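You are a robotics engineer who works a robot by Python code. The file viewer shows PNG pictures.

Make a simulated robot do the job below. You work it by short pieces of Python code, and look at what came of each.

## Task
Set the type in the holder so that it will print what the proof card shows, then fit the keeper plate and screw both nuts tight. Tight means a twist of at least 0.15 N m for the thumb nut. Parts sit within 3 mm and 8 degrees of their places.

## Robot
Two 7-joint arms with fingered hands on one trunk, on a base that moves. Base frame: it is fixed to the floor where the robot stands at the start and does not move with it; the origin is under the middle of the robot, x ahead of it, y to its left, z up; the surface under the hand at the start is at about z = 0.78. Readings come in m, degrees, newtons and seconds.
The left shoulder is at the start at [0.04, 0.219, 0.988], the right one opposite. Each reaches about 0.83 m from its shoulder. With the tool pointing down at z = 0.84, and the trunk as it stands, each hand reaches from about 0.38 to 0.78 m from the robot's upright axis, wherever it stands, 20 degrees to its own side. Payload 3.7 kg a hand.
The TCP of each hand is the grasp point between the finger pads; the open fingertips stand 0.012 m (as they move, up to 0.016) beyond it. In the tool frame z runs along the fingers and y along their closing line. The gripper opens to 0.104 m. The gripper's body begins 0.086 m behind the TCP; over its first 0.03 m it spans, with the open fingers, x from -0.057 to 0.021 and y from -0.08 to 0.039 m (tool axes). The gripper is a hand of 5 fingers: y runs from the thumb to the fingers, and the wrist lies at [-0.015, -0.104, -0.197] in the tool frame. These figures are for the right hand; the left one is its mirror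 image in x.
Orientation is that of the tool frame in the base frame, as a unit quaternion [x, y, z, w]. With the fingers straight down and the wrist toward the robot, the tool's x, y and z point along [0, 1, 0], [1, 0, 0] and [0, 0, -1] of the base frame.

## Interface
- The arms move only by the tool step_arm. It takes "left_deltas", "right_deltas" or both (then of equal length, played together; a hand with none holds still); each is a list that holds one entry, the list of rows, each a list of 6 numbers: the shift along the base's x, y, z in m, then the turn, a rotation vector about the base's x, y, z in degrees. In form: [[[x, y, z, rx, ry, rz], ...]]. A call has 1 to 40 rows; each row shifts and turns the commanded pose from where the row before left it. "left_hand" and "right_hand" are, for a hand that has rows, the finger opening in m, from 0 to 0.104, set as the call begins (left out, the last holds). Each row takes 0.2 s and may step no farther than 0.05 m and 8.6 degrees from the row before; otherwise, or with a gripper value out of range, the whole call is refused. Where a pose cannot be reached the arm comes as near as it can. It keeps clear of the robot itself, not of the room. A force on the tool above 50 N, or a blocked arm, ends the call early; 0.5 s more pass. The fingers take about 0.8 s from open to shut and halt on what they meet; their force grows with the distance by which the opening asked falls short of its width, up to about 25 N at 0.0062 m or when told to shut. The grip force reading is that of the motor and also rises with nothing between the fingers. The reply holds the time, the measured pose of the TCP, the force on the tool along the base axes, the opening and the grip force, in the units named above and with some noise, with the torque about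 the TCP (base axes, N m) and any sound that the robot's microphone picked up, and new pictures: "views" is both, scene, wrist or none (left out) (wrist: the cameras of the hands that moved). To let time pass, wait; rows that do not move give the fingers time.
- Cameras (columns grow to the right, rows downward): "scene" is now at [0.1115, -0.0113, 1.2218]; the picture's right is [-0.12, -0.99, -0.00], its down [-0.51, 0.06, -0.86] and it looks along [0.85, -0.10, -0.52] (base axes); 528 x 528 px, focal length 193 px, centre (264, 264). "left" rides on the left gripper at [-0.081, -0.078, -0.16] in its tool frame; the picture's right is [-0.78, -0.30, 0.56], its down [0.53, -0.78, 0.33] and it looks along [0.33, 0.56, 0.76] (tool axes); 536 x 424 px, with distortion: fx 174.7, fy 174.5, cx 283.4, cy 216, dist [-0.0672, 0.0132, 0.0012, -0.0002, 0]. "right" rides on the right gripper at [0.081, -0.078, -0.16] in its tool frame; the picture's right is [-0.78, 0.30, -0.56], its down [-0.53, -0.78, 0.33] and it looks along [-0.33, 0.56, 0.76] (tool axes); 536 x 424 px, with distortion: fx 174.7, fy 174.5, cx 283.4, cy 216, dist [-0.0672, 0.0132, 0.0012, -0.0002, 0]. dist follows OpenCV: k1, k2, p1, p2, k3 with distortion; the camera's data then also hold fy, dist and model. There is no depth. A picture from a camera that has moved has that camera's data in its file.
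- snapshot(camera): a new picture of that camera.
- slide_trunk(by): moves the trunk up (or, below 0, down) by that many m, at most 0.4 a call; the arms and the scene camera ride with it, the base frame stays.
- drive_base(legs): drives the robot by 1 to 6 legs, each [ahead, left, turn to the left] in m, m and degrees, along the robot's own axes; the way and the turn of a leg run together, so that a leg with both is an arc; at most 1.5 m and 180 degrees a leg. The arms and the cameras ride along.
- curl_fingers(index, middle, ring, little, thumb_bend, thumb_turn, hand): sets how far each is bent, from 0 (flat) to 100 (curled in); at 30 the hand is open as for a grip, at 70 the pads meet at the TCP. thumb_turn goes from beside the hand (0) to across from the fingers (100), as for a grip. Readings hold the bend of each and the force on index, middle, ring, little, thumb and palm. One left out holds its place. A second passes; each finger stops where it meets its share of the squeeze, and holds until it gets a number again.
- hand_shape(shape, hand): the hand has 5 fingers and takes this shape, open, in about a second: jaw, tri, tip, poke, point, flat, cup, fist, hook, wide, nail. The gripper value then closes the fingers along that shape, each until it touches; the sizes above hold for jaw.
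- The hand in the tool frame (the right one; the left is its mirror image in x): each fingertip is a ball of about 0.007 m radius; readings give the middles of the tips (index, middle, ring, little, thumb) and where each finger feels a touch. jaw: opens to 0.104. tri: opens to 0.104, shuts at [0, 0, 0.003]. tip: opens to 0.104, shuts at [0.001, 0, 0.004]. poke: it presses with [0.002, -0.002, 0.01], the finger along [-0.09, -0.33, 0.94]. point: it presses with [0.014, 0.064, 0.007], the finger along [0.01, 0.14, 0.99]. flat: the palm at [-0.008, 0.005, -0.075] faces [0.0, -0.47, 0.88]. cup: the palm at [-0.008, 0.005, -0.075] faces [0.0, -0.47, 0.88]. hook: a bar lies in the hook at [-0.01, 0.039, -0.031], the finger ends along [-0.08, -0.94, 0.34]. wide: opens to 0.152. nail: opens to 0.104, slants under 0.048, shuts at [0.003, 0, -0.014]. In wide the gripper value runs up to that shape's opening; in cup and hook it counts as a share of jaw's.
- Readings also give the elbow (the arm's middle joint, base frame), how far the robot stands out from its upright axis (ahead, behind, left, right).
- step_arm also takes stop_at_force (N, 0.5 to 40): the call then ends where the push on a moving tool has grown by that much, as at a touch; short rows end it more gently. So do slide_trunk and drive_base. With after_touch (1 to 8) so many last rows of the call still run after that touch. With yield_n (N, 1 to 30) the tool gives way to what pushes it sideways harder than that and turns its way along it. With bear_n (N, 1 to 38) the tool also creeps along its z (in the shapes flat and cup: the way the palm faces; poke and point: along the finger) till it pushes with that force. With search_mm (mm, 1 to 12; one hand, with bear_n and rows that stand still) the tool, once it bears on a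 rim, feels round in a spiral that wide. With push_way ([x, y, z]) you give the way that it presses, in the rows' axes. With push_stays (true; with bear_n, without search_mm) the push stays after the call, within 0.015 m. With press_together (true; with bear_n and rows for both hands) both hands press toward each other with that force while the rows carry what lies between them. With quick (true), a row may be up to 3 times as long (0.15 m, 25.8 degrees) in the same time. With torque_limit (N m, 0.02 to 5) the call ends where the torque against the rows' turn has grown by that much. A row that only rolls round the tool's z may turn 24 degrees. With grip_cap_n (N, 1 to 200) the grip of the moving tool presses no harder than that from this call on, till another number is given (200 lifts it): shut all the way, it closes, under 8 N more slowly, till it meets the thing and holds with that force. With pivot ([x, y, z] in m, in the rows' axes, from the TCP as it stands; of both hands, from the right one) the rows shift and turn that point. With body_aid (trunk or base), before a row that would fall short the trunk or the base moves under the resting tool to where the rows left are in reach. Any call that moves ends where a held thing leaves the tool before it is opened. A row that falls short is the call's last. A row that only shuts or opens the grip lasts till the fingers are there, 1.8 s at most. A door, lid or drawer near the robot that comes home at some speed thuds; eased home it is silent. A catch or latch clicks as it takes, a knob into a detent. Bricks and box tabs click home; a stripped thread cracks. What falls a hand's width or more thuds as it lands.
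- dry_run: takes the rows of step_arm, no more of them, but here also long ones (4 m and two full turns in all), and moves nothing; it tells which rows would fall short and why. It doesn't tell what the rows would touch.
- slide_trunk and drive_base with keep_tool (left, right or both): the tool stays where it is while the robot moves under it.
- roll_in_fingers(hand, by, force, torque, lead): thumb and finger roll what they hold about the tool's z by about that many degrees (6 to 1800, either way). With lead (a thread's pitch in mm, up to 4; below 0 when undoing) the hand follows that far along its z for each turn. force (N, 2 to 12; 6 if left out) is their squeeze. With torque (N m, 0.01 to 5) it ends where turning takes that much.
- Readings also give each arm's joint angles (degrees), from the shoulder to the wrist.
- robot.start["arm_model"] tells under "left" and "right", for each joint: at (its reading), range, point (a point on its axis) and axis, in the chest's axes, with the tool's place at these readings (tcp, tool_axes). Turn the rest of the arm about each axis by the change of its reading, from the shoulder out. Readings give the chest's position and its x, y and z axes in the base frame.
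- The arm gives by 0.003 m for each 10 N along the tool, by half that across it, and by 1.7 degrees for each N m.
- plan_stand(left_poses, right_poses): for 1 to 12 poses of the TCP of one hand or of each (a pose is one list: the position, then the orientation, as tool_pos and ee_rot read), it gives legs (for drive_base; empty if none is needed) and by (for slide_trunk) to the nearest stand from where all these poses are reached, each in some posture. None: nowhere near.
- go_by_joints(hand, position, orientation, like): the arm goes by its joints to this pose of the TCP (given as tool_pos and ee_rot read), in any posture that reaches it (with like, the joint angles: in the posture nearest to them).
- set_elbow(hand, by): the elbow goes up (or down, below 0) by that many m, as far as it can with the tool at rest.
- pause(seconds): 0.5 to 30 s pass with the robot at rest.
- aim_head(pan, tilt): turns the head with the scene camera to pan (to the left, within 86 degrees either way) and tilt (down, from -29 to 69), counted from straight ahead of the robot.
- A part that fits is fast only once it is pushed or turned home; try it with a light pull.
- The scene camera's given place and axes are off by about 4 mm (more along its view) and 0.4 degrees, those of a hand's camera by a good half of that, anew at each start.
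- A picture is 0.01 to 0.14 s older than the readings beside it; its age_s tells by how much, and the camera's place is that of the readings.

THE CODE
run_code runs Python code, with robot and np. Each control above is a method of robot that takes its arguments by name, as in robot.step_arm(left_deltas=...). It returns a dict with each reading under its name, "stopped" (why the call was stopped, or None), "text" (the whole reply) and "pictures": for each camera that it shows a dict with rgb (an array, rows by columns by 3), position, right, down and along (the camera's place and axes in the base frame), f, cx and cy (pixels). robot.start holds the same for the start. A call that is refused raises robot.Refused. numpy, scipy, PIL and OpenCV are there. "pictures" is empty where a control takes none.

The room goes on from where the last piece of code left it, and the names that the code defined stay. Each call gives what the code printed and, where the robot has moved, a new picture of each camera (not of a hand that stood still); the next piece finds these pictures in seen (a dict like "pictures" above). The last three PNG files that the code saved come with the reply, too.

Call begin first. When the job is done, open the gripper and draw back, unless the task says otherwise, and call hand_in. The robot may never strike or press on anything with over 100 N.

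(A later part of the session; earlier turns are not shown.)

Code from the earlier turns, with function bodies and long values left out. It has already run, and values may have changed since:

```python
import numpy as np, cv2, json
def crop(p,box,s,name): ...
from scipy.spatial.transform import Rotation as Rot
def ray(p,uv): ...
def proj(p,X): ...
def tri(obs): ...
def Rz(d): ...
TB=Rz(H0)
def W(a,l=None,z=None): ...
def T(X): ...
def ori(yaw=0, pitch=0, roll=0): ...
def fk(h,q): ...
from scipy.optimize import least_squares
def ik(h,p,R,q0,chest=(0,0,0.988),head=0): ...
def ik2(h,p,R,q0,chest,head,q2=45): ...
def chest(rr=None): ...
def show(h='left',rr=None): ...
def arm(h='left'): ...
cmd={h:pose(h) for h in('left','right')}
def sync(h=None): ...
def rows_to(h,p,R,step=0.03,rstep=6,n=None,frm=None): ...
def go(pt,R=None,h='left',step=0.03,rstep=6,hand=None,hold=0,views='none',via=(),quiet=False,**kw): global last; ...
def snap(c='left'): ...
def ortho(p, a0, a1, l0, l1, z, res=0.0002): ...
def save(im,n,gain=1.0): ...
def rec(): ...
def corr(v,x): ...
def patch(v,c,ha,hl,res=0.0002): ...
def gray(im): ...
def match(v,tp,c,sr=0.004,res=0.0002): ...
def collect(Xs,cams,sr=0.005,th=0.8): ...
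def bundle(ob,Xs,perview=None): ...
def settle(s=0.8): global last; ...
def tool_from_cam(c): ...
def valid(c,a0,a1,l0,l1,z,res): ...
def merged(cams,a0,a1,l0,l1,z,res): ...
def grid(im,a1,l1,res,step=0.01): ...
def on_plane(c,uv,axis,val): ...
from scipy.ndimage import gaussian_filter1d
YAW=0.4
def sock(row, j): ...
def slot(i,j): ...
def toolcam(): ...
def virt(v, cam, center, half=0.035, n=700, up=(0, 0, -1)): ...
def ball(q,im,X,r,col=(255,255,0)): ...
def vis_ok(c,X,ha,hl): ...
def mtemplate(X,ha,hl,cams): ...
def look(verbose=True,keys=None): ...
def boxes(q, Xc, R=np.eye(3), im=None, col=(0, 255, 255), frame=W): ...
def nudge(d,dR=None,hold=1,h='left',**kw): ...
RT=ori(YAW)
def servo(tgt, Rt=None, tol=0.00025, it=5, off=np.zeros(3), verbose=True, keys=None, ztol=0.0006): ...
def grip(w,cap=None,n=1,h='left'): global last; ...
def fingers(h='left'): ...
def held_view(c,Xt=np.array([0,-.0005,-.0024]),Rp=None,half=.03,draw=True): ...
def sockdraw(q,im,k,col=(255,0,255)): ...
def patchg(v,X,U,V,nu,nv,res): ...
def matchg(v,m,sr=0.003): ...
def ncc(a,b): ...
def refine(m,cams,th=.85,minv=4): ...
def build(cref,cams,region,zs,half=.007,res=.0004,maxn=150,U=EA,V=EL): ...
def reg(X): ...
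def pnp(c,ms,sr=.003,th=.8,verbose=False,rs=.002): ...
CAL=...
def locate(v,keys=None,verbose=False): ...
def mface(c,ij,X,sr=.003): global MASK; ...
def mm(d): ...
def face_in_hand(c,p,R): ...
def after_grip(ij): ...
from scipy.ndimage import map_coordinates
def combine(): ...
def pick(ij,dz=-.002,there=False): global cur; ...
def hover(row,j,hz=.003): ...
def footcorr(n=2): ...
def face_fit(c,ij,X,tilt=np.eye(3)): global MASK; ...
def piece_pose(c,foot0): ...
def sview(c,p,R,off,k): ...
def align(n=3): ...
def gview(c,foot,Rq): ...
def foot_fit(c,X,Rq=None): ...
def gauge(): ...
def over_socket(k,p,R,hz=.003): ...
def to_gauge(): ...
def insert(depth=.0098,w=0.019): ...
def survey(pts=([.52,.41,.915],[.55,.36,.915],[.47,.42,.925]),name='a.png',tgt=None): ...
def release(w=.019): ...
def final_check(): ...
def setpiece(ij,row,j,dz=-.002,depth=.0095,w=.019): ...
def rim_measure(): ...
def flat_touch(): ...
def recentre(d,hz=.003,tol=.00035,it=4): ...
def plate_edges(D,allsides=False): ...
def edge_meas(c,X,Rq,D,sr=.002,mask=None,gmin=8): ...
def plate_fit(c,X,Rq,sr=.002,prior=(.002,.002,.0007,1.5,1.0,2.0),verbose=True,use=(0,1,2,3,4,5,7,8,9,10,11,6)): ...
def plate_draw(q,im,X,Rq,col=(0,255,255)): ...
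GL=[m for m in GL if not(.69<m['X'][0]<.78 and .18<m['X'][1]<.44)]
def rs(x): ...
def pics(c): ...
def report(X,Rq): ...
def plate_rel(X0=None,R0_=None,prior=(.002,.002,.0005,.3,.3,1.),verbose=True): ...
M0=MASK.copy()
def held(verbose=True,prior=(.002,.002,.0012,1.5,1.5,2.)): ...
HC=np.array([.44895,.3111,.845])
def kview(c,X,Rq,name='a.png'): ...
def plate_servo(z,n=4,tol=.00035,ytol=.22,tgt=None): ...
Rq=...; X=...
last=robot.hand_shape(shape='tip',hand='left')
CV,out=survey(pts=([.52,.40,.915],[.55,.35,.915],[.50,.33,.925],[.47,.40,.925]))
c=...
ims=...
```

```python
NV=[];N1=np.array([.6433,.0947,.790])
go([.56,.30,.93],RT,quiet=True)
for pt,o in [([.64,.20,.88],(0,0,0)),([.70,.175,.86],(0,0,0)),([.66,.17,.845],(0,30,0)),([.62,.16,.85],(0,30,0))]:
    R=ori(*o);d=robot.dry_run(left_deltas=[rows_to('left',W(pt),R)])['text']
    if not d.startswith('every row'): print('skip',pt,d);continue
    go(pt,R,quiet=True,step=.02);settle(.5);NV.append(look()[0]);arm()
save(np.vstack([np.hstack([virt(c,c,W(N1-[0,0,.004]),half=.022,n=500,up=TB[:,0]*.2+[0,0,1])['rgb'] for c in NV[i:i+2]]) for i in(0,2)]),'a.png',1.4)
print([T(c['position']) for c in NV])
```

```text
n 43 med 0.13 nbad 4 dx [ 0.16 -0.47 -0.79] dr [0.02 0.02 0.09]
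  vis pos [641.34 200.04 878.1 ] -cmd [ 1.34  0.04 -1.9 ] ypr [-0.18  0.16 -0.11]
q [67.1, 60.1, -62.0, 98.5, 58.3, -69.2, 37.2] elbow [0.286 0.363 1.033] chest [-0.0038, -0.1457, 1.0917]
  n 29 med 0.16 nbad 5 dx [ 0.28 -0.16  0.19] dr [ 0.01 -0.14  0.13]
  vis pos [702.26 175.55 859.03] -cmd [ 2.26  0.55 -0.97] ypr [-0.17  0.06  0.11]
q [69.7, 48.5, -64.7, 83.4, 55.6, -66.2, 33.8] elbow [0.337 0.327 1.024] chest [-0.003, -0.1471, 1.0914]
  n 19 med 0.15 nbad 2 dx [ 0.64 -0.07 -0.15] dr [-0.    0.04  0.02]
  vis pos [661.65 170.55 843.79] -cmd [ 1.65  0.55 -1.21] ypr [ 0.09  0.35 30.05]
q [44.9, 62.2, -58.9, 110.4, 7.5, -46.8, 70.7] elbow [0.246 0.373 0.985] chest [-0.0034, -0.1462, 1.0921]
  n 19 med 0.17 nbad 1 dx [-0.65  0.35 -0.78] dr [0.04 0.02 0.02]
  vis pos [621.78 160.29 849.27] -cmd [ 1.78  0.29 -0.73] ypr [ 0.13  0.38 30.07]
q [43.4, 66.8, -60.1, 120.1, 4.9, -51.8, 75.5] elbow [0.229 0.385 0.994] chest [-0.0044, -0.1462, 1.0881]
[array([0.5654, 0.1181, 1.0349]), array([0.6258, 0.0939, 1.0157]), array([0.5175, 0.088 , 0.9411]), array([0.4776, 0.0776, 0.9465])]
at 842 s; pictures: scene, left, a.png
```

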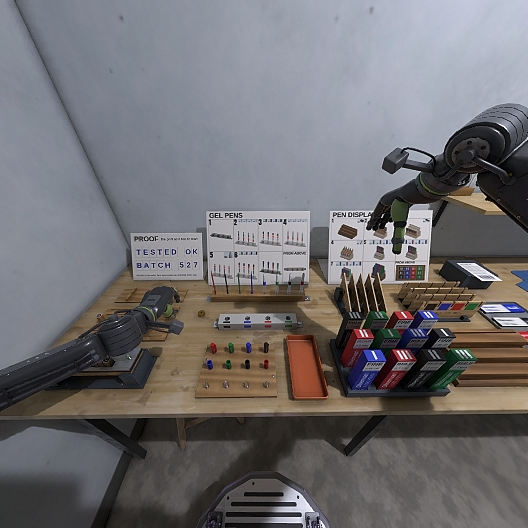

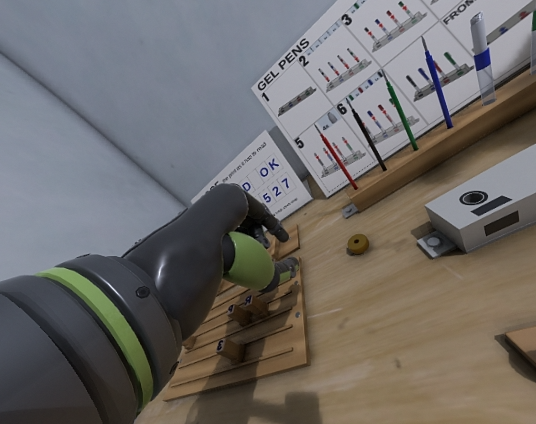

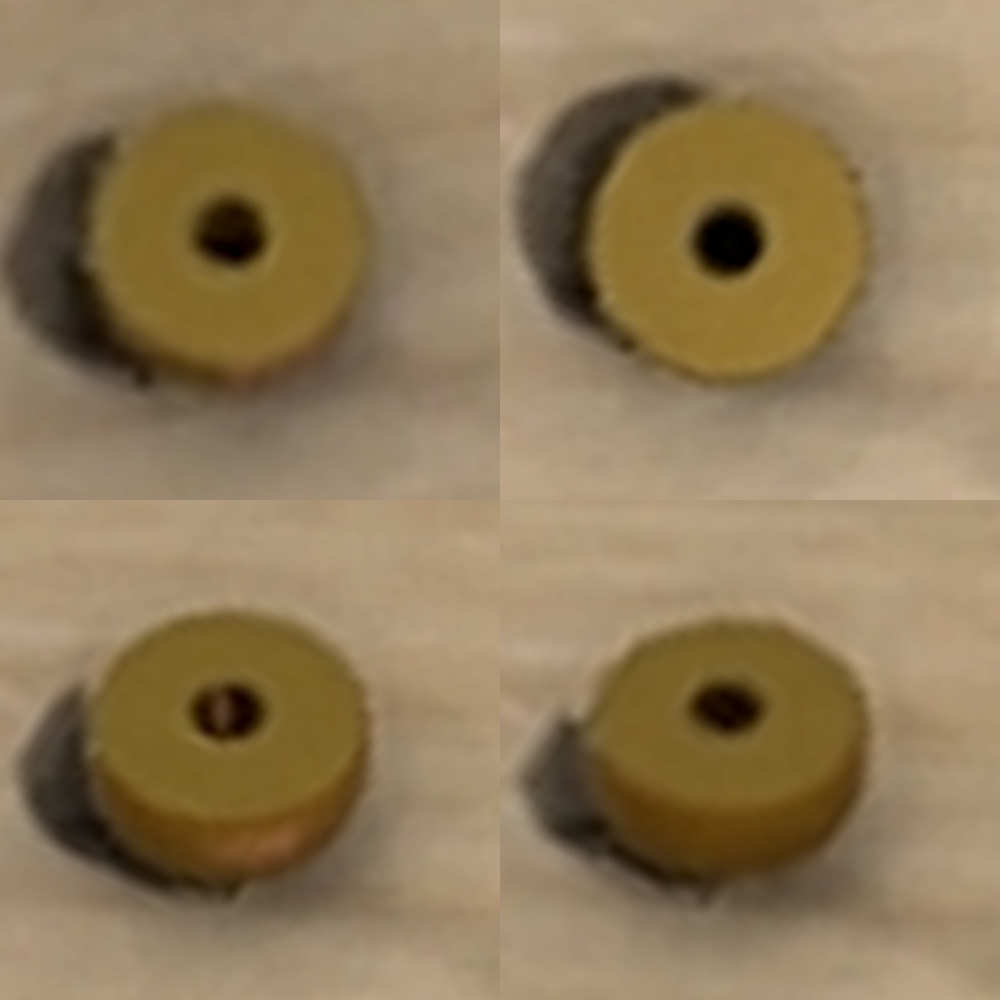

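```python
def hole(c,X,r=.006,mode='dark'):
    # centre of the dark hole on the horizontal plane through X
    X=np.array(X,float)
    for it in range(3):
        im,ok=patch(c,X,r,r,.0001);g=im[:,:,0]+im[:,:,1];n=g.shape[0]//2
        yy,xx=np.mgrid[-n:n+1,-n:n+1]*1e-4;rr=np.hypot(yy,xx)
        hi=np.median(g[(rr>.0045)&(rr<r)]);lo=np.percentile(g[rr<.004],10)
        w=np.clip((hi-g)/(hi-lo)*2.5-.75,0,1)*(rr<(.0055 if it==0 else .0043))
        X=X-np.array([(w*yy).sum(),(w*xx).sum(),0])/w.sum()
    return X,2*np.sqrt(w.sum()*1e-8/np.pi)
obs=[]
for c in NV:
    X,dm=hole(c,N1+[0,.001,0]);obs.append((c,proj(c,W(X))[0]));print(mm(X),mm(dm))
X,e=tri(obs);N1=T(X);print(mm(N1),e)
GL=[m for m in GL if np.linalg.norm(m['X'][:2]-N1[:2])>.03]
go([.62,.16,.89],quiet=True);go([N1[0],N1[1]+.01,.89],RT,quiet=True)
go(N1+[0,0,.03],hand=.037,hold=2,quiet=True);settle(.5);arm();print(last['left_fingertips'])
c,p,R=look();X,dm=hole(c,N1);print(mm(X),mm(dm))
crop(c,(180,150,460,340),3,'a.png')
```

```text
[643.81  96.46 790.  ] 5.91
[643.71  96.54 790.  ] 5.87
[644.16  96.53 790.  ] 5.91
[644.26  96.74 790.  ] 6.07
[643.64  96.56 790.61] [0.037230138275484534, 0.032232704577832214, 0.061355510175605275, 0.09803056719283719]
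q [60.8, 46.4, -63.6, 100.1, 43.0, -73.0, 51.2] elbow [0.332 0.314 0.987] chest [-0.0024, -0.1463, 1.0929]
[[-0.0005, 0.025, 0.0039], [0.0081, -0.0041, -0.0463], [0.0247, -0.0075, -0.056], [0.0362, -0.0079, -0.0613], [0.0003, -0.0266, 0.003]]
  n 12 med 0.17 nbad 2 dx [-0.01  0.36 -0.67] dr [0.01 0.03 0.05]
  vis pos [645.46  97.45 820.18] -cmd [ 1.82  0.9  -0.43] ypr [ 0.54 -0.05  0.08]
[643.72  96.38 790.61] 6.28
at 847 s; pictures: scene, left, a.png
```

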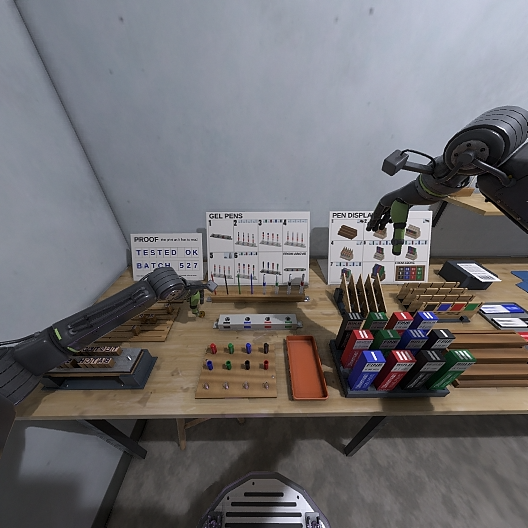

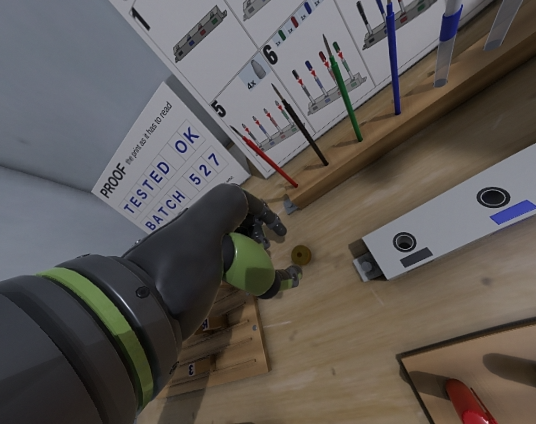

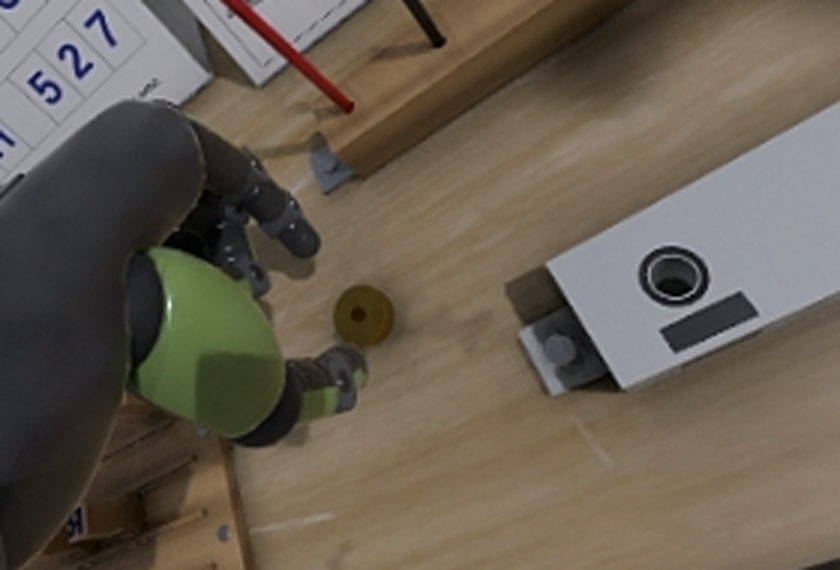

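```python
def nut_pick(N,cap=6):
    c,p,R=look(False);X,dm=hole(c,N);G=X+[.0004,.0004,.0010]
    e=G+[0,0,.028]-p;assert np.abs(e).max()<.008;nudge(e,hold=0)
    nudge([0,0,-.026],step=.006,stop_at_force=2.5);print(last['stopped']);settle(.5)
    for i in range(3):
        c,p,R=look(False);X,dm=hole(c,N);e=X+[.0004,.0004,.0010]-p;print('  err',mm(e),mm(dm),np.round(T(last['left_mean force']),1))
        if np.abs(e).max()<.00045 or i==2: break
        nudge(e,step=.001,stop_at_force=2.5);settle(.5)
    off=R.T@W(X-p)
    grip(0.0,cap=cap);fingers();settle(.5)
    c,p,R=look(False);X2,dm=hole(c,X);print('  after grip',mm(X2-X),'off',mm(off))
    NS.update(off=R.T@W(X2-p),R=R)
    return c,p,R
NS={}
def nview(c,X,half=.026,n=520,extra=()):
    q=virt(c,c,W(X-[0,0,.006]),half=half,n=n,up=(0,0,1));im=np.clip(q['rgb']*1.7,0,255).astype(np.uint8);raw=im.copy()
    th=np.linspace(0,2*np.pi,40)
    for C_,r_,col in[(X,.012,(0,255,255)),(X,.003,(0,255,255))]+list(extra):
        cv2.polylines(im,[(proj(q,W(C_+np.c_[r_*np.cos(th),r_*np.sin(th),0*th]))*8).astype(np.int32)],True,col,1,cv2.LINE_AA,3)
    return np.hstack([im,raw])
c,p,R=nut_pick(N1);i1=nview(c,p+T(R@NS['off']))
nudge([0,0,.02],step=.005);settle(.5);fingers()
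c,p,R=look(False);X0=p+T(R@NS['off']);X,dm=hole(c,X0);print(mm(X-X0),mm(dm))
save(np.vstack([i1,nview(c,X)]),'a.png')
```

```text
None
  err [-0.25 -0.46 -2.23] 6.2 [-0.  -0.2  0. ]
  err [ 0.25  0.55 -0.29] 6.17 [0.  0.1 0.5]
  err [ 0.3   0.74 -0.55] 6.11 [-0.2  0.3  1. ]
  w 0.0213 g 3.1 ff [4.1, 0.1, 0.1, 0.0, 3.1, 0.0] tips [-0.0007, 0.0143, 0.0041] [-0.0001, -0.0211, 0.0028] F [-1.1 -1.   1.2] {'left_touch': [[-0.0001, 0.012, 0.0063], None, None, None, [0.0006, -0.0145, 0.0027]]}
  after grip [-1.83  0.36  0.  ] off [ 0.34 -0.1   1.55]
  w 0.0209 g 3.1 ff [2.8, 0.0, 0.0, 0.0, 2.8, 0.0] tips [0.0, 0.015, 0.0037] [-0.0001, -0.0211, 0.0028] F [-0.4 -0.1 -1. ] {'left_touch': [[0.0008, 0.0101, 0.0049], None, None, None, [0.0015, -0.0141, 0.0027]]}
[0.07 0.05 0.  ] 5.78
at 855 s; pictures: scene, left, a.png
```

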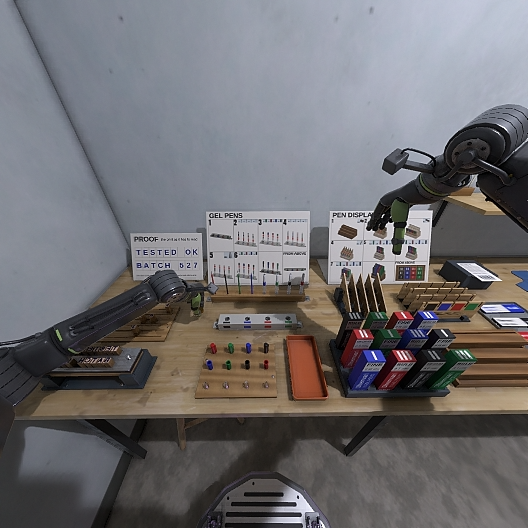

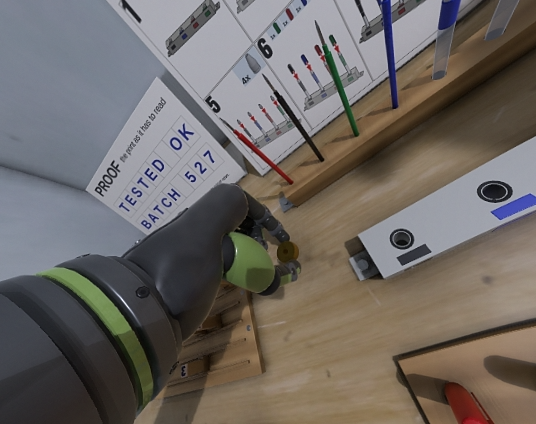

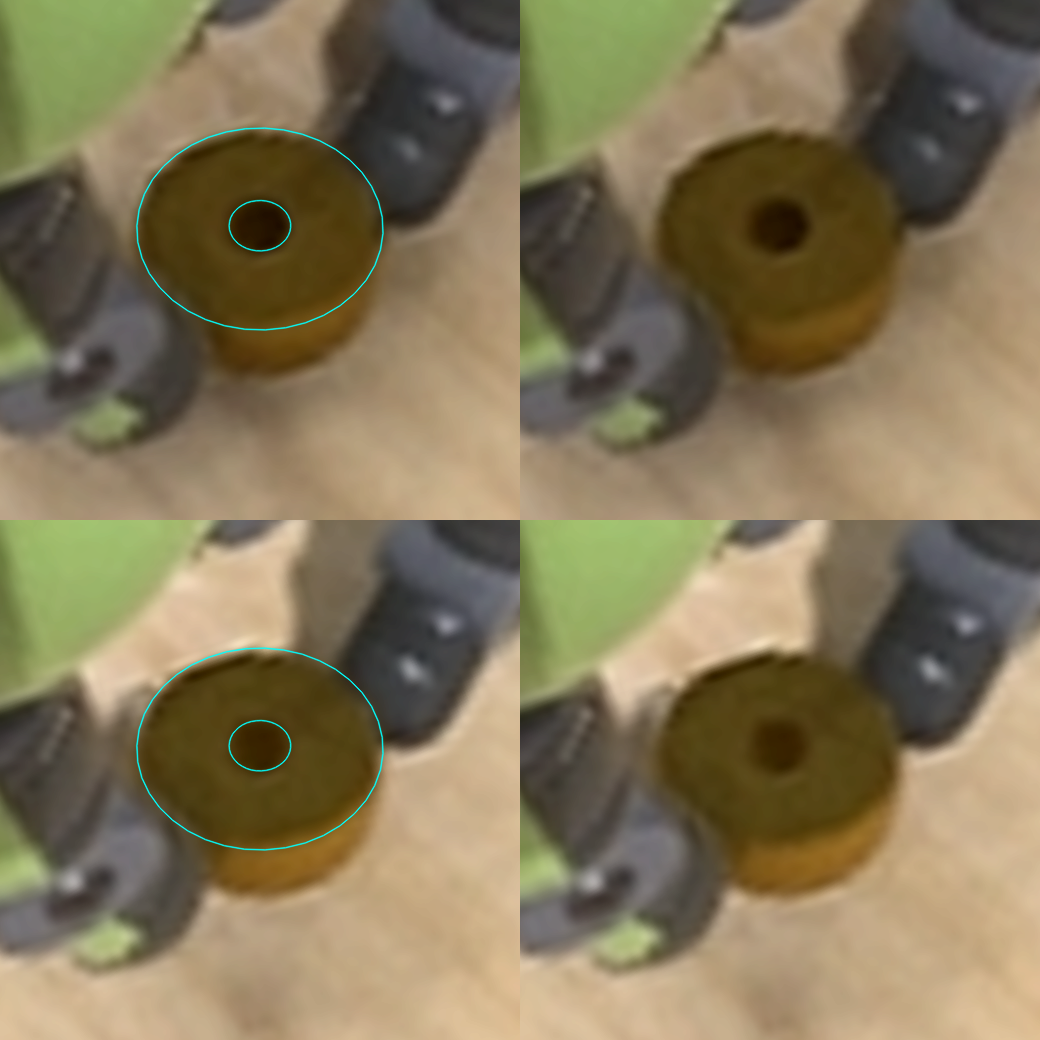

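```python
STUD={sg:HC+Rz(YAW)@np.array([0,sg*.097,0]) for sg in(1,-1)}
# stud tops from the earlier views of the bare holder
obs=[]
for c in CAL[:18]:
    Xs=STUD[-1]+[0,0,.016]
    if vis_ok(c,Xs,.006,.006): obs.append(c)
save(np.hstack([nview(c,STUD[-1]+[0,0,.016],half=.014,n=240,extra=[(STUD[-1],.003,(255,0,255))])[:,:240] for c in [CAL[0],CAL[1],CAL[2],CAL[14],CAL[15],CAL[17]]]),'b.png',.8)
p0=T(cmd['left'][0])
go([STUD[-1][0]-.012,STUD[-1][1]-.002,.885],via=[[p0[0],p0[1],.895],[.47,.20,.895]],step=.015,hold=1,quiet=True);settle(.6);fingers();arm()
def nut_fit(c,X0,tilt0=np.zeros(2),verbose=True,th_=.0085):
    Xh,dm=hole(c,X0)
    rgb=c['rgb'].astype(np.float32);sat=((rgb[:,:,0]+rgb[:,:,1])/2-rgb[:,:,2]);hue=(rgb[:,:,0]-rgb[:,:,1])
    C=T(c['position']);vd=(Xh-C);vd[2]=0;a0=np.arctan2(vd[1],vd[0])
    u0=proj(c,W(Xh))[0].astype(int);x0,y0=u0-30;sat=sat[y0:y0+60,x0:x0+60]
    def score(t,dz=0):
        Q=Rot.from_rotvec([t[0],t[1],0],degrees=True).as_matrix();s=0
        for ang,z in[(a0+np.radians(np.linspace(-15,70,20)),0),(a0+np.pi+np.radians(np.linspace(-10,70,20)),-th_)]:
            n=np.c_[np.cos(ang),np.sin(ang),0*ang]
            g=[map_coordinates(sat,(proj(c,W(Xh+(n*r_+[0,0,z])@Q.T))-[x0,y0])[:,::-1].T,order=3) for r_ in(.0113,.0127)]
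            s+=(g[0]-g[1]).mean()
        return s
    return Xh,dm
c,p,R=look();X0=p+T(R@NS['off']);X,dm=hole(c,X0);print(mm(X-X0),mm(dm))
save(nview(c,X,half=.02,n=700),'a.png',.9)
```

```text
w 0.0208 g 2.8 ff [2.6, 0.1, 0.0, 0.0, 2.7, 0.0] tips [0.0, 0.015, 0.0037] [-0.0001, -0.0211, 0.0028] F [ 0.5  0.2 -1.4] {'left_touch': [[0.0006, 0.0103, 0.0047], None, None, None, [0.001, -0.0139, 0.003]]}
q [53.3, 97.3, -57.9, 140.0, 59.9, -59.3, 54.7] elbow [0.11  0.416 1.114] chest [-0.0048, -0.144, 1.0927]
  n 54 med 0.13 nbad 0 dx [ 0.29 -1.32 -0.8 ] dr [ 0.06 -0.01  0.08]
  vis pos [439.1  213.66 885.61] -cmd [1.48 1.55 0.61] ypr [ 0.6  -0.07  0.08]
[0.43 0.34 0.  ] 4.51
at 861 s; pictures: scene, left, b.png, a.png
```

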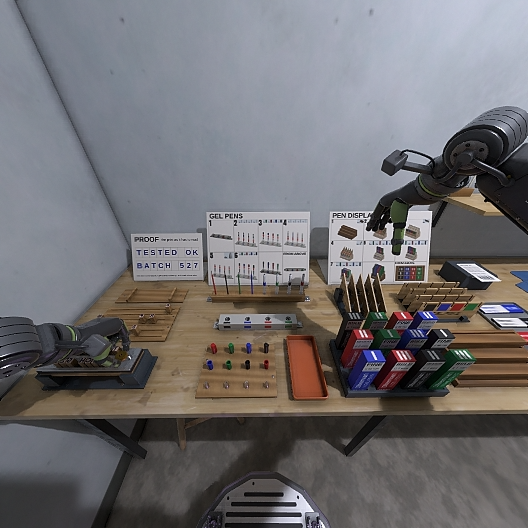

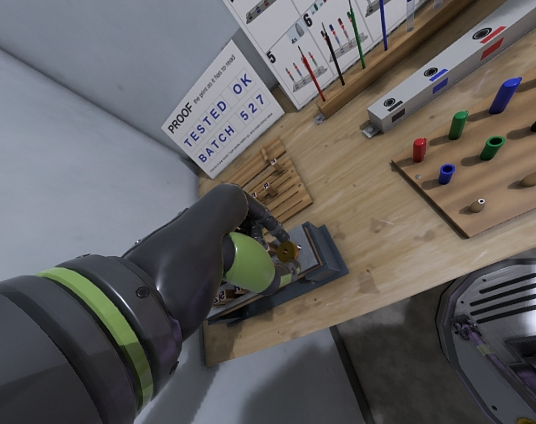

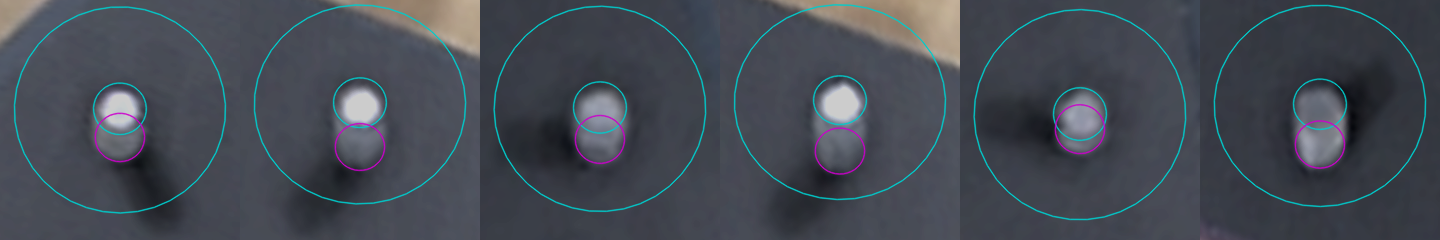

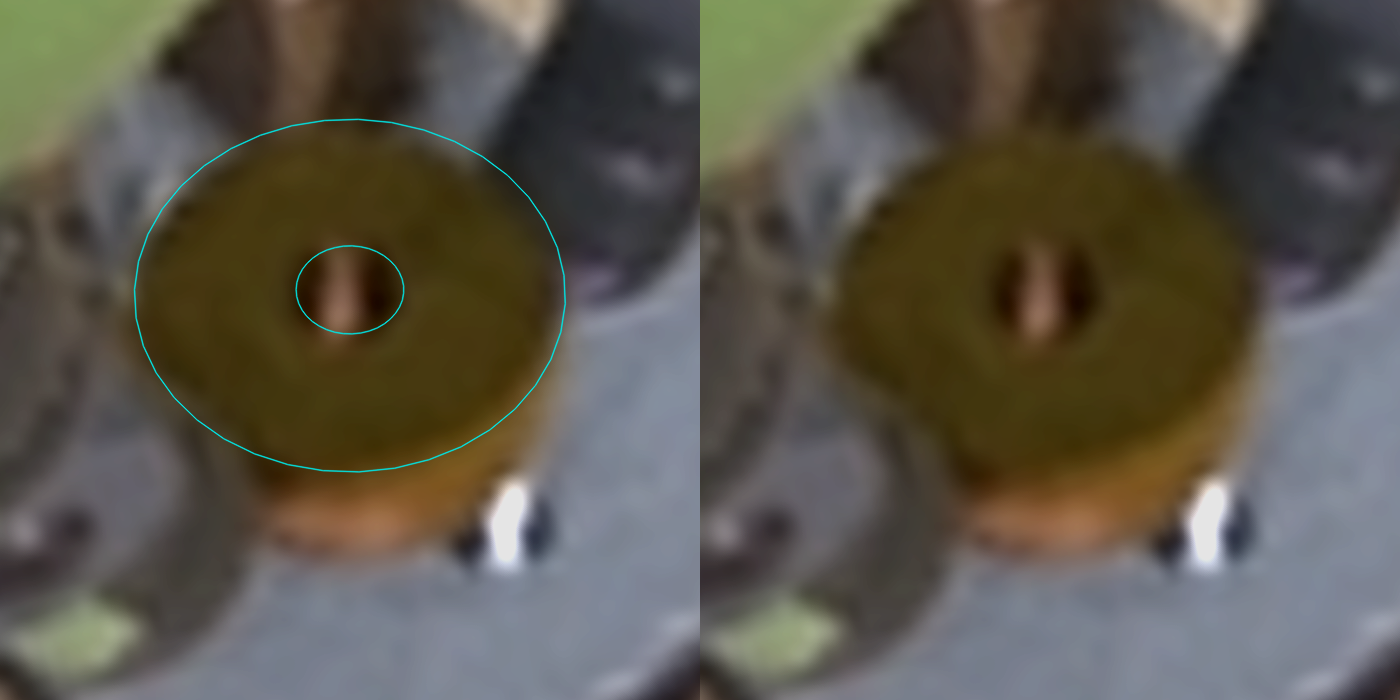

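```python
def nut_fit(c,X0,t0=(0,0),th_=.0084,r0=.012,verbose=True,full=False):
    rgb=c['rgb'].astype(np.float32);y_=(rgb[:,:,0]+rgb[:,:,1])/2
    u0=proj(c,W(X0))[0].astype(int);x0,y0=u0-35;sl=np.s_[y0:y0+70,x0:x0+70]
    chB=(y_*.55-rgb[:,:,2])[sl];chY=rgb[:,:,0][sl]
    C=T(c['position']);vd=X0-C;a0=np.arctan2(vd[1],vd[0])
    arcs=[(np.linspace(-25,85,24),0,chB,1),(np.linspace(-100,-75,6),0,chB,1),(np.linspace(165,255,22),-th_,chB,1),(np.linspace(185,250,14),0,chY,-1)]
    if full: arcs=[(np.linspace(-85,85,40),0,chB,1),(np.linspace(105,255,36),-th_,chB,1),(np.linspace(120,240,24),0,chY,-1)]
    x=np.r_[0,0,t0].astype(float);t=np.arange(-.0018,.00181,.0001)
    def pose_(x): return X0+[x[0]*1e-3,x[1]*1e-3,0],Rot.from_rotvec([x[2],x[3],0],degrees=True).as_matrix()
    for it in range(3):
        Xc,Q=pose_(x);ms=[]
        for ai,(ang,z,ch,sg) in enumerate(arcs):
            for g_ in np.radians(ang)+a0:
                n=np.array([np.cos(g_),np.sin(g_),0]);uv=proj(c,W(Xc+(np.outer(r0+t,n)+[0,0,z])@Q.T))
                g=-sg*gaussian_filter1d(np.gradient(map_coordinates(ch,(uv-[x0,y0])[:,::-1].T,order=3)),2)*10;i=g.argmax()
                if 1<i<len(t)-2 and g[i]>3: ms.append((uv[i],z,ai))
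        v=T(ray(c,[m[0] for m in ms]));zz=np.array([m[1] for m in ms])
        def rs(x):
            Xc,Q=pose_(x);n=Q[:,2];P_=C+v*((((Xc-C)@n)+zz)/(v@n))[:,None];q=(P_-Xc)@Q
            return np.hypot(q[:,0],q[:,1])-r0
        s_=least_squares(lambda x:np.r_[rs(x)/.0003,x[2:]/6],x,loss='cauchy');x=s_.x
    Xc,Q=pose_(x);bot=Xc-Q[:,2]*.012
    if verbose: print('  nut shift',x[:2].round(2),'tilt about a,l',x[2:].round(1),'n',len(ms),'med',mm(np.median(np.abs(rs(x)))),'sd',np.sqrt(np.diag(np.linalg.inv(s_.jac.T@s_.jac))).round(2))
    return Xc,Q,bot
def ndraw(c,X,Q,half=.022,n=600,stud=None):
    q=virt(c,c,W(X-[0,0,.008]),half=half,n=n,up=(0,0,1));im=np.clip(q['rgb']*1.6,0,255).astype(np.uint8);raw=im.copy();th=np.linspace(0,2*np.pi,40)
    L_=[(X,Q,.012,(0,255,255)),(X,Q,.003,(0,255,255)),(X-Q[:,2]*.0084,Q,.012,(0,255,255)),(X-Q[:,2]*.012,Q,.003,(255,255,0))]
    if stud is not None: L_+=[(stud+[0,0,.015],np.eye(3),.003,(255,0,255)),(stud+[0,0,.0028],np.eye(3),.003,(255,0,255))]
    for C_,Q_,r_,col in L_: cv2.polylines(im,[(proj(q,W(C_+np.c_[r_*np.cos(th),r_*np.sin(th),0*th]@Q_.T))*8).astype(np.int32)],True,col,1,cv2.LINE_AA,3)
    return np.hstack([im,raw])
print('on table:');[nut_fit(v,N1,full=True) for v in NV];[nut_fit(v,N1) for v in NV]
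print('held');X,Q,bot=nut_fit(c,X0);save(ndraw(c,X,Q,stud=STUD[-1]),'a.png')
```

```text
on table:
  nut shift [-1.59 -0.56] tilt about a,l [  1.2 -14.2] n 76 med 0.23 sd [0.16 0.13 1.52 1.42]
  nut shift [-0.58 -1.17] tilt about a,l [ 6.6 -1.8] n 89 med 0.2 sd [0.13 0.12 1.23 1.12]
  nut shift [-0.55 -0.18] tilt about a,l [ 1. -3.] n 75 med 0.2 sd [0.12 0.2  1.99 0.81]
  nut shift [-0.45  0.48] tilt about a,l [-3.3 -0.6] n 66 med 0.23 sd [0.2  0.26 1.82 0.95]
  nut shift [-0.8  -0.52] tilt about a,l [ 2.  -8.2] n 57 med 0.28 sd [0.35 0.22 2.39 3.1 ]
  nut shift [-0.46 -1.16] tilt about a,l [ 6.  -1.6] n 61 med 0.19 sd [0.2  0.16 1.65 1.66]
  nut shift [-0.42 -0.42] tilt about a,l [ 4.5 -1.9] n 59 med 0.2 sd [0.13 0.15 2.   0.89]
  nut shift [-0.08  0.05] tilt about a,l [-1.1  0.8] n 51 med 0.19 sd [0.17 0.15 1.56 0.94]
held
  nut shift [-0.22  0.29] tilt about a,l [-3.4  1.4] n 61 med 0.19 sd [0.14 0.07 0.74 1.51]
at 861 s; pictures: a.png
```

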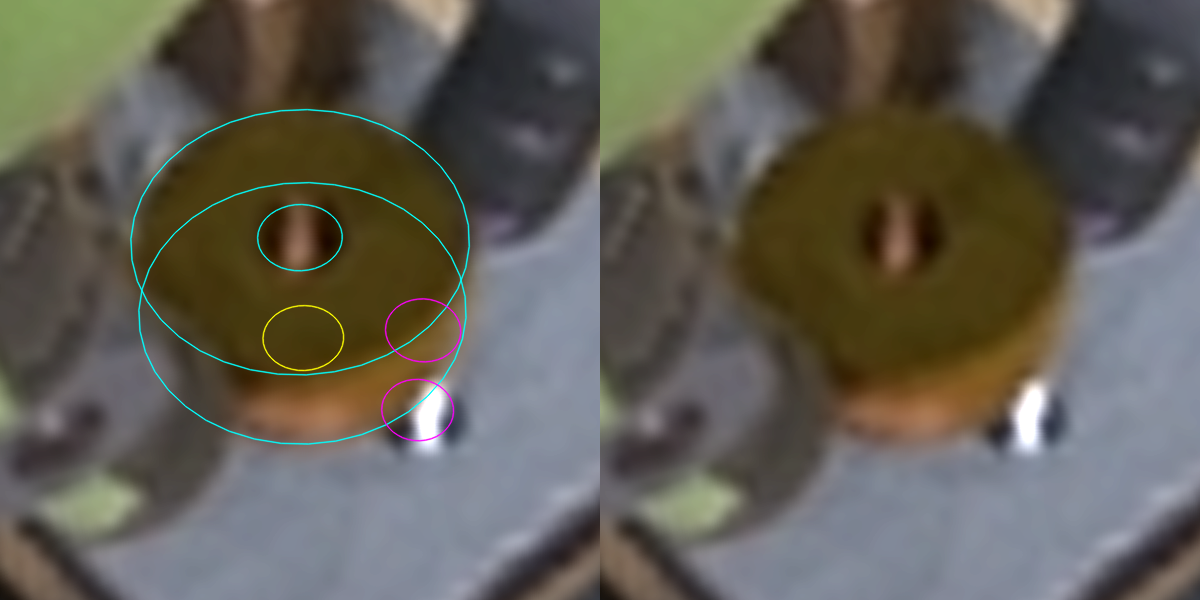

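```python
def nut_now(verbose=True):
    c,p,R=look(False);X,Q,bot=nut_fit(c,p+T(R@NS['off']),verbose=verbose);NS['off']=R.T@W(X-p);return c,p,R,X,Q,bot
def nut_servo(stud,hz,n=4,tilt=np.eye(3)):
    for i in range(n+1):
        c,p,R,X,Q,bot=nut_now(i==0);e=stud+[0,0,.015+hz]-(X-tilt[:,2]*.012);print('  nut err',mm(e),'tilt',Rot.from_matrix(Q).as_rotvec(degrees=True)[:2].round(1))
        if i==n or(np.abs(e[:2]).max()<.0003 and abs(e[2])<.0008): break
        assert np.abs(e).max()<.02
        if abs(e[2])>.003: nudge([e[0],e[1],0],hold=0);nudge([0,0,e[2]],step=.003,stop_at_force=2)
        else: nudge(e,stop_at_force=2)
        assert not last['stopped'];settle(.5)
    return c,p,R,X,Q,bot
NS['off']=R.T@W(X-p)
nudge([0,0,0],Rot.from_rotvec(W([2.8,-1.6,0]),degrees=True).as_matrix());settle(.5)
nut_servo(STUD[-1],.006,1)
c,p,R,X,Q,bot=nut_servo(STUD[-1],.002);fingers()
save(ndraw(c,X,Q,stud=STUD[-1]),'a.png')
```

```text
nut shift [ 0.17 -0.  ] tilt about a,l [-0.4 -0.1] n 63 med 0.28 sd [0.15 0.09 0.85 1.96]
  nut err [12.09 -1.28 -5.42] tilt [-0.4 -0.1]
  nut err [ 0.34  0.28 -0.03] tilt [0.3 1.4]
  nut shift [-0.04 -0.08] tilt about a,l [0.3 0.6] n 66 med 0.23 sd [0.15 0.07 0.88 1.71]
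  nut err [ 0.35  0.34 -3.98] tilt [0.3 0.6]
  nut err [0.3  1.23 0.6 ] tilt [-1.   0.5]
  nut err [-0.37 -0.29 -0.26] tilt [0.7 1.9]
  nut err [-0.31  0.44 -0.25] tilt [0.1 3.8]
  nut err [0.18 0.19 1.09] tilt [-1.1  0.1]
  w 0.0209 g 3.1 ff [2.7, 0.0, 0.0, 0.0, 2.7, 0.1] tips [0.0, 0.015, 0.0037] [-0.0008, -0.0211, 0.0028] F [ 0.3 -0.8  0.1] {'left_touch': [[0.0015, 0.0102, 0.0041], None, None, None, [0.0004, -0.0151, 0.0031]]}
at 870 s; pictures: scene, left, a.png
```

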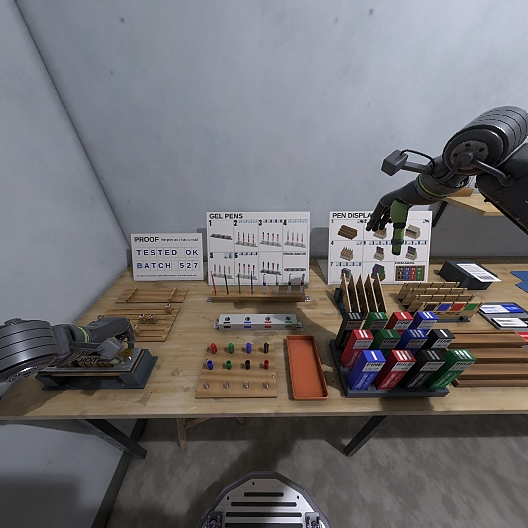

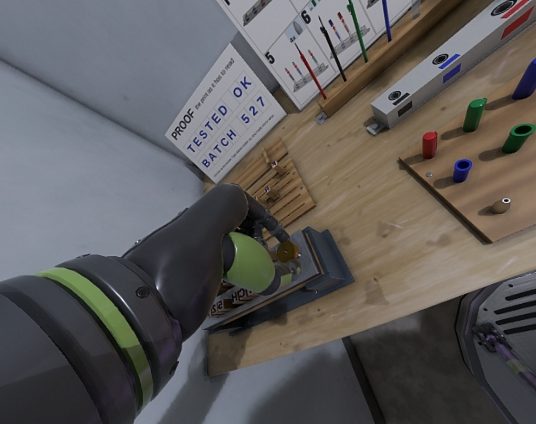

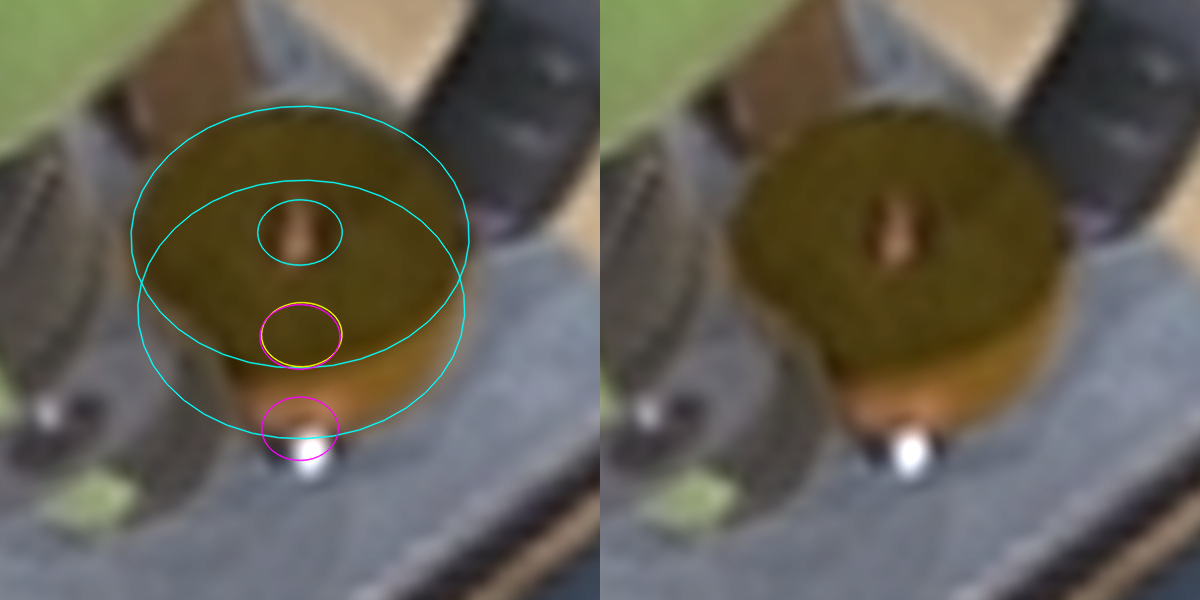

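```python
def nut_down(stud,n=10,Fmax=1.0):
    for i in range(n):
        nudge([0,0,-.001],hold=0);settle(.6);c,p,R,X,Q,bot=nut_now(False);F=T(last['left_mean force'])
        print('  bottom-stud top',mm(X-[0,0,.012]-stud-[0,0,.015]),'tilt',Rot.from_matrix(Q).as_rotvec(degrees=True)[:2].round(1),'F',F.round(1),last['left_finger forces'][::4],last.get('sound'))
        if F[2]>Fmax: break
    return c,p,R,X,Q,bot
c,p,R,X,Q,bot=nut_down(STUD[-1]);save(ndraw(c,X,Q,stud=STUD[-1]),'a.png');print(last['text'][-900:])
```

```text
bottom-stud top [0.19 0.56 0.99] tilt [1.2 3. ] F [ 0.2  0.1 -0. ] [3.0, 2.9] None
  bottom-stud top [-0.41  0.2  -0.1 ] tilt [-2.1 -2. ] F [ 0.1  0.3 -0.3] [2.9, 2.8] None
  bottom-stud top [ 0.06  0.51 -1.68] tilt [-2.7  0.4] F [-0.3 -0.3 -0.4] [3.0, 2.9] None
  bottom-stud top [ 0.67  0.92 -2.83] tilt [-4.4 -0.4] F [-0.3 -0.6 -0.1] [2.8, 3.1] None
  bottom-stud top [ 0.12 -0.13 -3.95] tilt [-1.4 -1.7] F [ 0.5  0.2 -0.4] [2.7, 2.7] None
  bottom-stud top [-0.17  0.19 -4.07] tilt [-1.1 -0.9] F [-0.6  0.1 -0.4] [2.7, 2.7] None
  bottom-stud top [-0.4   0.59 -5.12] tilt [-2.8 -1.5] F [ 0.4 -0.2  0.1] [3.1, 2.8] None
  bottom-stud top [-0.2   0.24 -6.5 ] tilt [-1.9 -1.3] F [-0.1 -0.  -0.3] [2.9, 2.8] None
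  bottom-stud top [-0.42  0.07 -7.07] tilt [-1.8  0.7] F [ 0.6 -0.6 -0.6] [3.1, 2.8] None
  bottom-stud top [-0.09  0.29 -7.61] tilt [-2.2 -1.1] F [ 0.2 -0.5  0.9] [3.5, 2.9] None
.2441, -0.6828, 1.1067]
right_ee_rot: [0.894, 0.449, 0.0, -0.001]
right_contact_force: [0.0, 0.9, 0.2]
right_mean force: [-0.17, 0.07, -0.01]
right_torque: [-0.02, 0.01, -0.03]
right_gripper_width: 0.1034
right_grasp_force: 0.1
right_shape: jaw
right_bend: [30.0, 30.0, 30.0, 30.0, 30.0, 97.0]
right_finger forces: [0.1, 0.1, 0.1, 0.1, 0.0, 0.0]
right_fingertips: [[0.0061, 0.0581, 0.0033], [-0.0112, 0.0601, 0.0036], [-0.0289, 0.0598, 0.0003], [-0.0434, 0.0568, -0.0184], [0.0005, -0.0593, 0.0019]]
right_joint angles: [103.5, 54.3, -67.7, 95.9, -103.1, 94.2, -141.4]
right_elbow: [-0.0945, -0.6563, 1.1468]
trunk travel left (down, up): [-0.329, 0.143]
robot x, y, heading: [-0.0031, -0.1452, -36.7]
stands out: [0.596, 0.385, 0.605, 0.54]
chest position: [-0.0049, -0.1442, 1.0927]
chest axes: [[0.803, -0.596, -0.0008], [0.596, 0.803, -0.0001], [0.0008, -0.0004, 1.0]]
head pan, tilt: [0.0, 35.1]
at 880 s; pictures: scene, left, a.png
```

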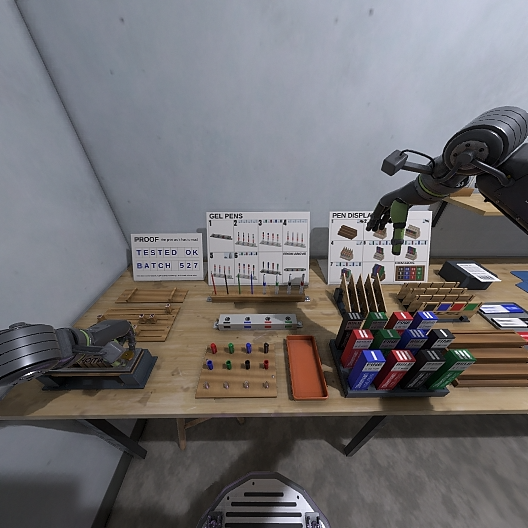

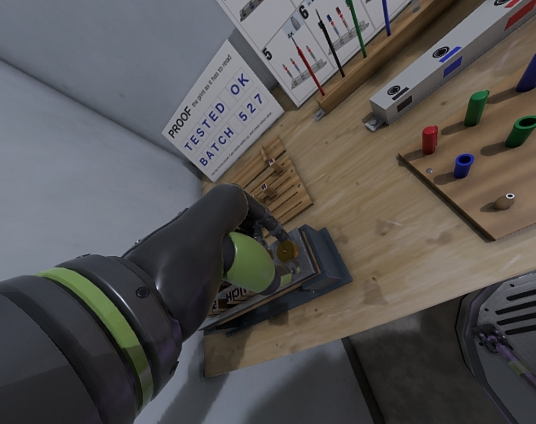

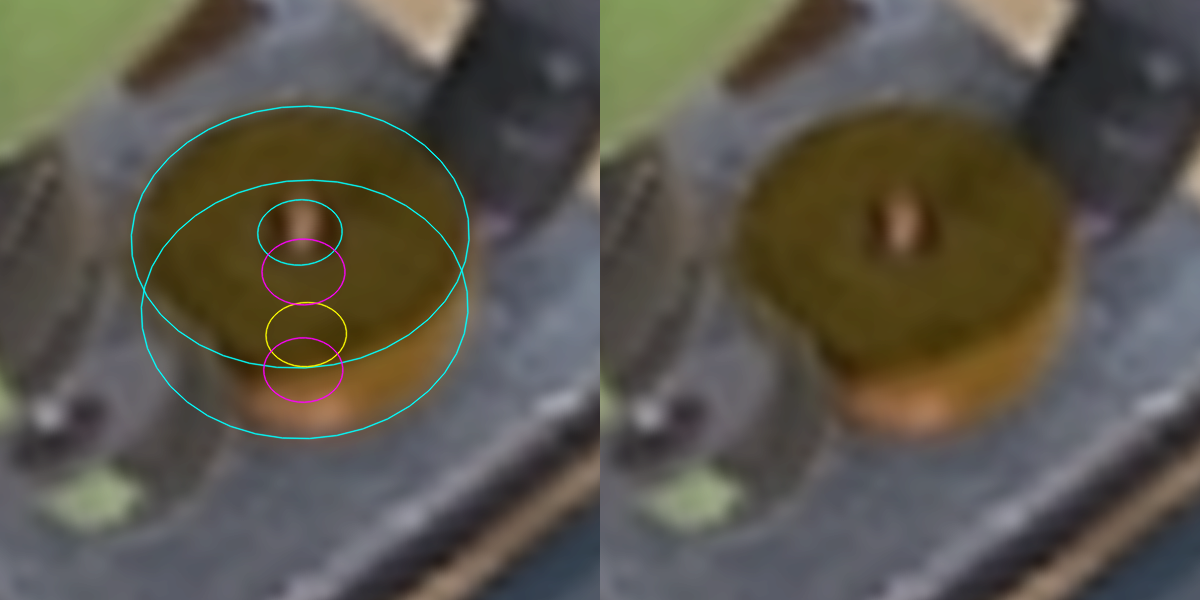

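```python
import inspect
c,p,R,X,Q,bot=nut_now()
print('TCP',p,'nut top',X,'stud',STUD[-1], 'tool z',T(R[:,2]))
from PIL import Image
Image.fromarray(ndraw(c,X,Q,half=.03,stud=STUD[-1])).save('n1.png')
Image.fromarray(cv2.resize(c['rgb'],None,fx=2.5,fy=2.5,interpolation=cv2.INTER_CUBIC)).save('l.png')
```

```text
  nut shift [-0.01  0.01] tilt about a,l [-2.5 -1.7] n 64 med 0.19 sd [0.14 0.07 0.59 1.23]
TCP [0.4511 0.2131 0.8659] nut top [0.4495 0.2144 0.8643] stud [0.4496 0.2141 0.845 ] tool z [ 0.0314  0.0494 -0.9983]
at 880 s; pictures: n1.png, l.png
```

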